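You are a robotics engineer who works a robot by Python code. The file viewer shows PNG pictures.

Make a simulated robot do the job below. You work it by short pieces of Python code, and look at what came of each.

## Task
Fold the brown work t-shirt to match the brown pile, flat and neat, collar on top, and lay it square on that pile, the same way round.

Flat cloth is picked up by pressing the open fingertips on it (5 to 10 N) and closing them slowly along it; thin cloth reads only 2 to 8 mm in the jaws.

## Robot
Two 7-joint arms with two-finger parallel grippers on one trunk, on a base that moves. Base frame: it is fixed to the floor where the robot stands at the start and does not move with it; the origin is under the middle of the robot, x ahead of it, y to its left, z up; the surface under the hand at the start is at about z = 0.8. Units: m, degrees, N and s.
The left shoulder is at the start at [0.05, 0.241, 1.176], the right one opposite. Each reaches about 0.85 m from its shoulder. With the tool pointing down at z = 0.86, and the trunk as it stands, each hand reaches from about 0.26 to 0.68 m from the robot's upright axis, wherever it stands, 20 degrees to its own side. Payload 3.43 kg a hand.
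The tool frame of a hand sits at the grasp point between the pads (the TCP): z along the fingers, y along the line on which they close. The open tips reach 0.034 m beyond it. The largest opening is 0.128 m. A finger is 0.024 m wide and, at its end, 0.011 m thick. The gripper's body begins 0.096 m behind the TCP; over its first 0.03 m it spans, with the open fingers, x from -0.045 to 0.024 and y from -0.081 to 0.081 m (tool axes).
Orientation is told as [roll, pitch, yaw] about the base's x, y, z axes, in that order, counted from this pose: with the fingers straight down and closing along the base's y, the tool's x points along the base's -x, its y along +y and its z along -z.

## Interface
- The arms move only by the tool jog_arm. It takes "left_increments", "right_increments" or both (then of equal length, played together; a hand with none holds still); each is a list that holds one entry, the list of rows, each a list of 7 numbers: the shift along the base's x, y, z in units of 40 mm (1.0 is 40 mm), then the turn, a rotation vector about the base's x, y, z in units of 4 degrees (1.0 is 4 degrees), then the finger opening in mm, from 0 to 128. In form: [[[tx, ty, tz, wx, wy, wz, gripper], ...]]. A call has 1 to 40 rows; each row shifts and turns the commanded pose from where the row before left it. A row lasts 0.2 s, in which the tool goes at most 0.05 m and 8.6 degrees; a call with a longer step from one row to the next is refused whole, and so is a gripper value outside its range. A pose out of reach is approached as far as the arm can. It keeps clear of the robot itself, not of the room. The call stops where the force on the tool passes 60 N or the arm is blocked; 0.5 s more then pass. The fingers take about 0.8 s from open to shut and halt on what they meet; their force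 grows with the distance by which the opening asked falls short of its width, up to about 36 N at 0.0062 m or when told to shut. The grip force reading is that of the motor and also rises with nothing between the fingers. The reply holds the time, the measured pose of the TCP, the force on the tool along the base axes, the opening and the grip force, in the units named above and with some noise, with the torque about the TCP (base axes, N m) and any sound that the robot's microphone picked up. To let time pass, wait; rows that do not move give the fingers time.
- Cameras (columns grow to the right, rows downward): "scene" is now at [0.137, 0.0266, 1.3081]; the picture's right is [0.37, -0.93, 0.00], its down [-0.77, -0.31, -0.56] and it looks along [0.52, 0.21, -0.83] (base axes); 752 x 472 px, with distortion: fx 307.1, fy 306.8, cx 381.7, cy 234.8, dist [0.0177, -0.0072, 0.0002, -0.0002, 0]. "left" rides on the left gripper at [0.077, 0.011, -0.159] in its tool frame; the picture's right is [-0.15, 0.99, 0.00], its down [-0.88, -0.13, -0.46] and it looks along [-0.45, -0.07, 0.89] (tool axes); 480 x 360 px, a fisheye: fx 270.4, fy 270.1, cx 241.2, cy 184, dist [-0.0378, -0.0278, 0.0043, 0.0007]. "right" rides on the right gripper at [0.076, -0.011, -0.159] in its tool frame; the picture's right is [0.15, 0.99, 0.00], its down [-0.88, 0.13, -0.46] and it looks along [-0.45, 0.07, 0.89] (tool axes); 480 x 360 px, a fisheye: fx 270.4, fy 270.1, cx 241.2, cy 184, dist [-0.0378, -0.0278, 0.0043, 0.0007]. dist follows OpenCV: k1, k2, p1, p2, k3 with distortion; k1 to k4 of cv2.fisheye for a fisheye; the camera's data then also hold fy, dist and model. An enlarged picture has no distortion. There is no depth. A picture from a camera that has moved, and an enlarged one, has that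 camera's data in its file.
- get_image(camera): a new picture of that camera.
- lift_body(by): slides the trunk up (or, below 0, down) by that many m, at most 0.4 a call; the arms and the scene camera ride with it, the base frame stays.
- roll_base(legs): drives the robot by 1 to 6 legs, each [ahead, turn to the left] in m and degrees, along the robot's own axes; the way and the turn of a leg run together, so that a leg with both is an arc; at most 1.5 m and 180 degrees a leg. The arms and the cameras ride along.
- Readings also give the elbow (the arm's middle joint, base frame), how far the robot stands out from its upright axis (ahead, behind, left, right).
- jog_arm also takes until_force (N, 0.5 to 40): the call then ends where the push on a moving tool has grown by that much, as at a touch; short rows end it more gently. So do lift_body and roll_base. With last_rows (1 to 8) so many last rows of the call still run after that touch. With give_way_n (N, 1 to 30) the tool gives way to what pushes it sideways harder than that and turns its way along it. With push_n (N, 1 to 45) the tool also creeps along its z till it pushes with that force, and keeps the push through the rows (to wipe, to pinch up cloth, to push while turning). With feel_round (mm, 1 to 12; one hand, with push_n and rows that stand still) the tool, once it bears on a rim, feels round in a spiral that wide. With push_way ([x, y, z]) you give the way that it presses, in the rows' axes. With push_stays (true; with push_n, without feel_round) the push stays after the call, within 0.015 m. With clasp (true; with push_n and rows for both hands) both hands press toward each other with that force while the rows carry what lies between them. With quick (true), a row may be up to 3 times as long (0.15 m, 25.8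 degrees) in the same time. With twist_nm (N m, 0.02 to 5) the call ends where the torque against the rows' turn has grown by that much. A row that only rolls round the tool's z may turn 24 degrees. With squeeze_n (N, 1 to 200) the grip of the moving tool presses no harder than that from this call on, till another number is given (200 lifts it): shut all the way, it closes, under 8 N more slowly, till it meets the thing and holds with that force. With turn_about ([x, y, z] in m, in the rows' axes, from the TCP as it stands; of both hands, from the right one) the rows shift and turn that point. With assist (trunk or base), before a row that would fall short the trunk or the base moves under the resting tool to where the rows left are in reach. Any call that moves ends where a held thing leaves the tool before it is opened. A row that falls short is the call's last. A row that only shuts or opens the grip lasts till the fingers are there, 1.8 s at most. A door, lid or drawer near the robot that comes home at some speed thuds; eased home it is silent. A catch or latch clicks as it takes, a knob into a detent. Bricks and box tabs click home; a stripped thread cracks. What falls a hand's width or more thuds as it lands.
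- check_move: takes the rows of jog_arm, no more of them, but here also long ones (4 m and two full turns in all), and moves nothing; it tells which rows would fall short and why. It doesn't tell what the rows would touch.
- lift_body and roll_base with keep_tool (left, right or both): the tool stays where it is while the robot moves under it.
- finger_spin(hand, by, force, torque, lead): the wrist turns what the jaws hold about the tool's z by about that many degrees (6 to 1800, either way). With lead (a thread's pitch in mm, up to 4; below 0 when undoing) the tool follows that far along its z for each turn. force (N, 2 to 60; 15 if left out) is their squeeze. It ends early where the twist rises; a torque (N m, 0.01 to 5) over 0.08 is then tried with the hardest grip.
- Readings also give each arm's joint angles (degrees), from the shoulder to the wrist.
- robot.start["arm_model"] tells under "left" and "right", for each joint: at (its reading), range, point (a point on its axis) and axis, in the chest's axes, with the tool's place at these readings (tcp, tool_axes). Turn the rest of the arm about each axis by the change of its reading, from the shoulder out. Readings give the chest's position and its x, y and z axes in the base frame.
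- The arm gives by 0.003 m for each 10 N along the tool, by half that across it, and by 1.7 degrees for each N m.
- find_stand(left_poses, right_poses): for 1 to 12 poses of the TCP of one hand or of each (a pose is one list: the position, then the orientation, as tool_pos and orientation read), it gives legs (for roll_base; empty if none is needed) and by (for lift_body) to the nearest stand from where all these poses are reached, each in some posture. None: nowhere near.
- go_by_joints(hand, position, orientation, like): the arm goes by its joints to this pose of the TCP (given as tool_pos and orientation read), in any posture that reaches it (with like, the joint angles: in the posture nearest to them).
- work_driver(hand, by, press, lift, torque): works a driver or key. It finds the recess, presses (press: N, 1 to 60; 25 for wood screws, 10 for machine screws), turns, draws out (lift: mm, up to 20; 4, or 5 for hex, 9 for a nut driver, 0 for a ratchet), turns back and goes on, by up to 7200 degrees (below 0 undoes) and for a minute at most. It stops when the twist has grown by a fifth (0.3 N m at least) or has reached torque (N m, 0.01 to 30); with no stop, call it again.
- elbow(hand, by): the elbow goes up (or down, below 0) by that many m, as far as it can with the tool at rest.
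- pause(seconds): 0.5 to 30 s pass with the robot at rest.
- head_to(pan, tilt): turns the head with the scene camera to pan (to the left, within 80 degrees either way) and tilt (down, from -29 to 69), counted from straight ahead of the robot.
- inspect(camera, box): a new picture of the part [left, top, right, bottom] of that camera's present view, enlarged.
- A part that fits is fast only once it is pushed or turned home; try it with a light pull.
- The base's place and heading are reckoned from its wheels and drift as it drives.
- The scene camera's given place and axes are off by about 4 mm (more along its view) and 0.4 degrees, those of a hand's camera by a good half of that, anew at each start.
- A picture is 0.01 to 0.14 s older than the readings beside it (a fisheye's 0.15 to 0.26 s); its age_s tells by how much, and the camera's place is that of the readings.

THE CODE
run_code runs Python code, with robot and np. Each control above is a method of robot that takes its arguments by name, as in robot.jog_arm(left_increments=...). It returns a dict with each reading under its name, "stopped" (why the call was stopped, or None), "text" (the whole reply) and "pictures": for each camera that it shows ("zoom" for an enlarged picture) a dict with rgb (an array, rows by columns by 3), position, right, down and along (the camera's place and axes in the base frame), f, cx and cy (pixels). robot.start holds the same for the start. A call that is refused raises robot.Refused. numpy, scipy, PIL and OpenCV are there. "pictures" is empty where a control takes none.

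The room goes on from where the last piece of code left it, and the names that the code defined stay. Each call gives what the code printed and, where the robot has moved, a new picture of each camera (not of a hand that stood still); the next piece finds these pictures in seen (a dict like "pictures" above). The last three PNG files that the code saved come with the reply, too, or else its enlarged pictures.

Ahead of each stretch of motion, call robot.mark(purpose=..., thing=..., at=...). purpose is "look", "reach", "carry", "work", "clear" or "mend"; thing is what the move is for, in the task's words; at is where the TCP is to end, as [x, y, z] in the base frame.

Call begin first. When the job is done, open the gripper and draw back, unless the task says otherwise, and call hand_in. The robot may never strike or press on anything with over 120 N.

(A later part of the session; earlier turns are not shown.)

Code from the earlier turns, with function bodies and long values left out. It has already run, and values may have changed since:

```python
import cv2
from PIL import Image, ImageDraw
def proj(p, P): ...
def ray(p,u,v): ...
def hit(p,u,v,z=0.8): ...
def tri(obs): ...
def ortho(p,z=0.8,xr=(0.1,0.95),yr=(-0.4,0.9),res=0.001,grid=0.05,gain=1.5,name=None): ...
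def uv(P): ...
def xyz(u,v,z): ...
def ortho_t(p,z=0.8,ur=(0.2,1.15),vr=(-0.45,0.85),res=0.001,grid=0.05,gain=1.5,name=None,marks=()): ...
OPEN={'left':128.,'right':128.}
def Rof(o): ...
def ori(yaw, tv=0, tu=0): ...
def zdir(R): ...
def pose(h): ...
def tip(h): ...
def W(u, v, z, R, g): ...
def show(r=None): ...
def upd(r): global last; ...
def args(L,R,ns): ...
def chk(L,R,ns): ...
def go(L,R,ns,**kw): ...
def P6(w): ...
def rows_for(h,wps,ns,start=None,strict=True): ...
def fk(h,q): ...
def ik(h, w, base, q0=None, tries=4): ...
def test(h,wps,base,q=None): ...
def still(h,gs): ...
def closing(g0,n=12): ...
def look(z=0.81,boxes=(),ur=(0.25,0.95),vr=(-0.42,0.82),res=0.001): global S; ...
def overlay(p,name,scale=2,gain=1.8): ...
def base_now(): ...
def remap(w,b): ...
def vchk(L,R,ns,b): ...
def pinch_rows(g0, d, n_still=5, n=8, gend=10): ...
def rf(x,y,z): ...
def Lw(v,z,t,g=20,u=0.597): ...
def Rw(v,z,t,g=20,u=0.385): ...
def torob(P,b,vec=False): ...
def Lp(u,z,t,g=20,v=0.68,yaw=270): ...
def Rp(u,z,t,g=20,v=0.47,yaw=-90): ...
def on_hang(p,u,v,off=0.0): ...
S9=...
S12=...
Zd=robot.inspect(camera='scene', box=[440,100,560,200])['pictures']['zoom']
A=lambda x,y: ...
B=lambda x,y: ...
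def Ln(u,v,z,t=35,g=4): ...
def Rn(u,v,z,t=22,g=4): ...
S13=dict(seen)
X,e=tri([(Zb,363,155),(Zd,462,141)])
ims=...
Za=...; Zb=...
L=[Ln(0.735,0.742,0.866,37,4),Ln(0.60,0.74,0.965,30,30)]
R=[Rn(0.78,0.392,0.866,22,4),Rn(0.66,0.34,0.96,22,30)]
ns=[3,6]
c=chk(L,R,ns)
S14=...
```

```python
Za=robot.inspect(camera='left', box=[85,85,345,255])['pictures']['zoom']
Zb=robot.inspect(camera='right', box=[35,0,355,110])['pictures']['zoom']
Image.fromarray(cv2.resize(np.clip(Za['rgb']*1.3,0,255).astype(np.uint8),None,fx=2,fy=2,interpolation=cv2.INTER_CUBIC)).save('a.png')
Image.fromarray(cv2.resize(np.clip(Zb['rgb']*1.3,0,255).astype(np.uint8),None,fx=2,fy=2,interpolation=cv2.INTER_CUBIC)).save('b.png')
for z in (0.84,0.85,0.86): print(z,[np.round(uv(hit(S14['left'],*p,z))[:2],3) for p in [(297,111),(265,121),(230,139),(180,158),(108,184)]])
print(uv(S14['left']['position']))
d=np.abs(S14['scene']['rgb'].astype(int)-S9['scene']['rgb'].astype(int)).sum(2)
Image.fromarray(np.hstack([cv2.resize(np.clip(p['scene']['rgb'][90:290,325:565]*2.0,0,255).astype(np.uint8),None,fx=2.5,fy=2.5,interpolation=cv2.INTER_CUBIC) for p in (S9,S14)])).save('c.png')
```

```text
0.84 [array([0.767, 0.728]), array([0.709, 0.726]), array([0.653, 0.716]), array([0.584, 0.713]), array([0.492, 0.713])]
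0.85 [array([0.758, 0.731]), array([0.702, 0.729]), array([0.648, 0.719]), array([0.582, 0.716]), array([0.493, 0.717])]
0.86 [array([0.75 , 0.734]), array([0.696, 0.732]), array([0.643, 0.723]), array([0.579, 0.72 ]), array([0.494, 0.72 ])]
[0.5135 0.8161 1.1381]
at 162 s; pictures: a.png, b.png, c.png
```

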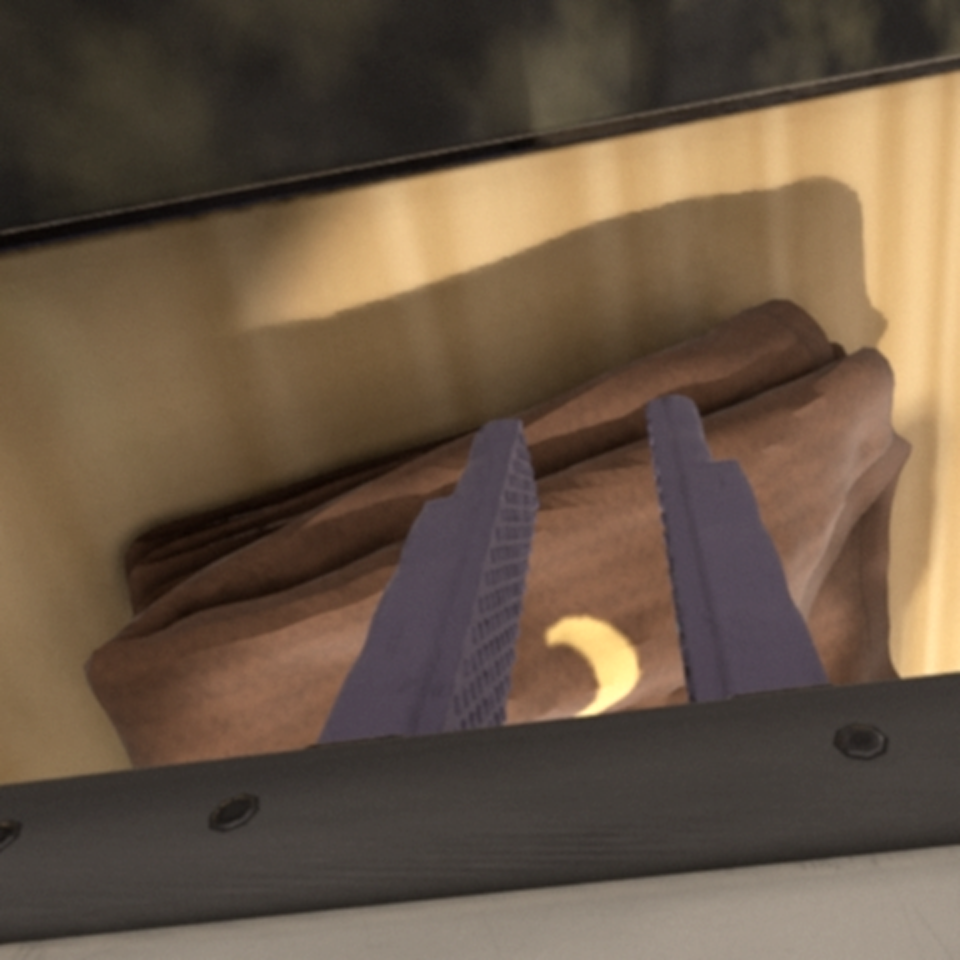

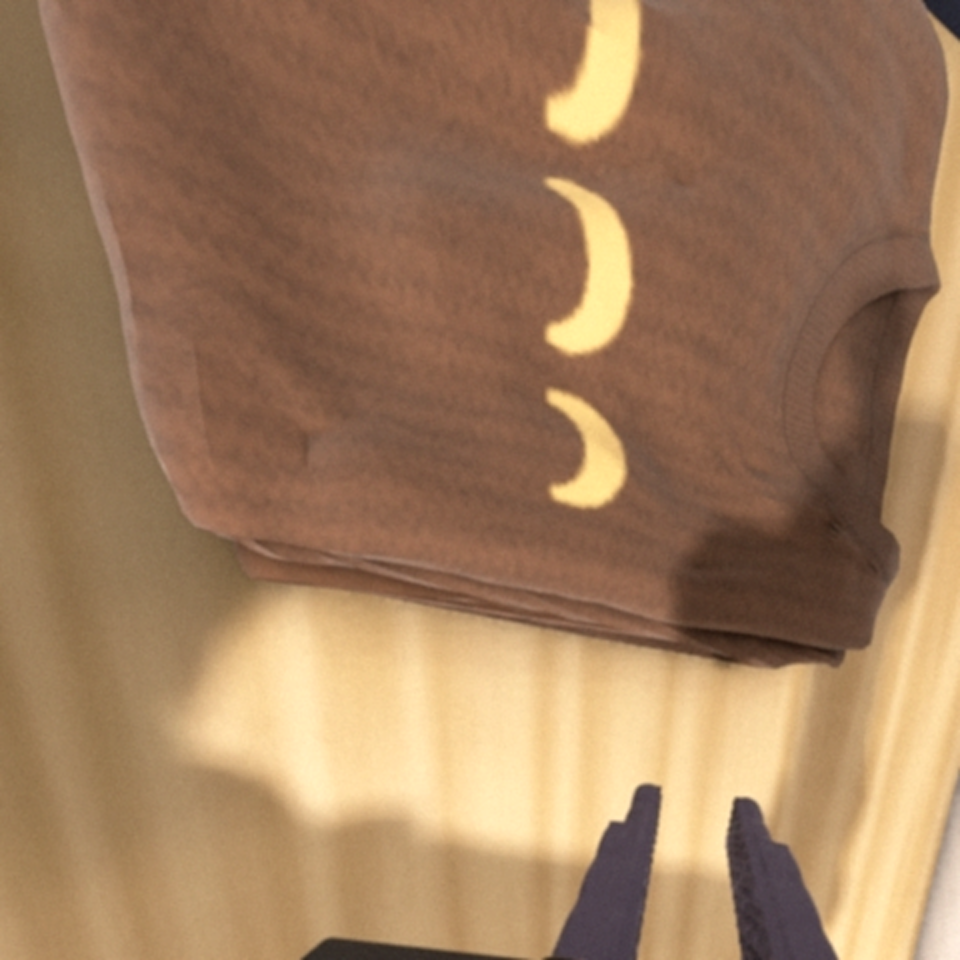

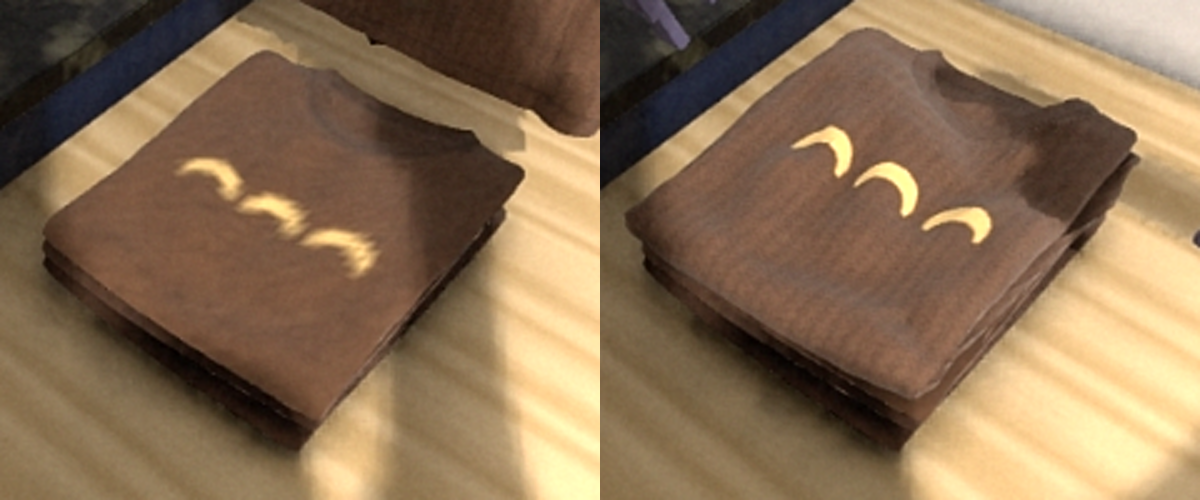

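```python
L=[W(0.44,0.69,1.03,ori(270,15,0),100)]; R=[W(0.50,0.22,1.03,ori(-90,10,0),100)]
c=chk(L,R,[7])
if 'every row is in reach' in c['text']:
    robot.mark(purpose='clear',thing='draw back from the brown pile',at=list(map(float,L[-1][0])))
    go(L,R,[7])
    Zc=robot.inspect(camera='scene', box=[315,80,575,290])['pictures']['zoom']
```

```text
every row is in reach
t 163.5 stopped None base [0.0136, 0.2968, 32.7] chest [0.0157, 0.2962, 1.1749]
left tip [0.4403 0.6899 1.0303] ori [15.3, -0.1, -76.6] F [-0.3, 1.0, 1.3] open 0.0995 gf 0.1 q [106.5, 63.2, -87.8, 112.6, -84.3, 89.6, 121.3]
right tip [0.4996 0.2193 1.0297] ori [10.1, 0.2, -76.5] F [0.0, -0.3, 1.1] open 0.1004 gf 0.0 q [113.3, 50.3, -89.7, 127.1, -77.2, 96.4, 5.8]
at 163 s; pictures: scene, right, left, 240_zoom.png
```

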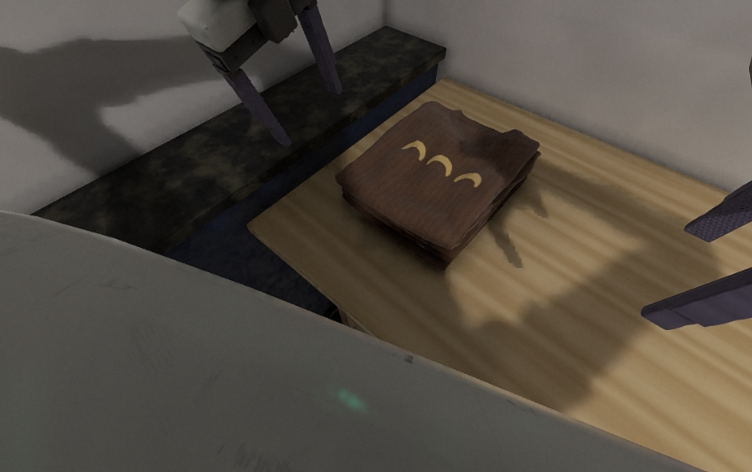

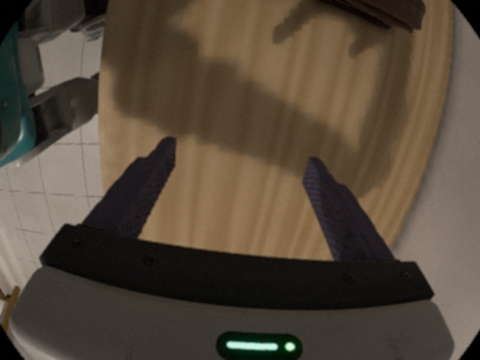

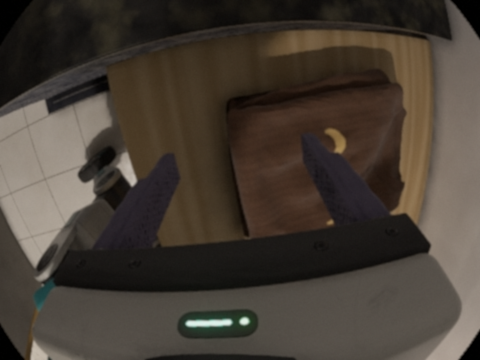

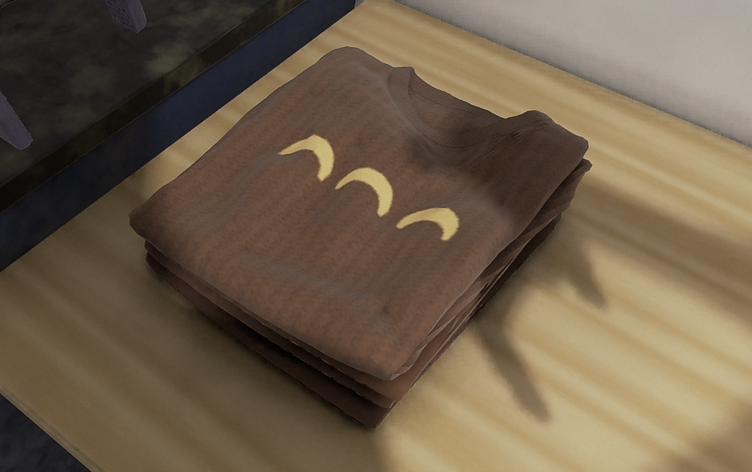

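Request:
hand_in()

```text
Handed in.
```

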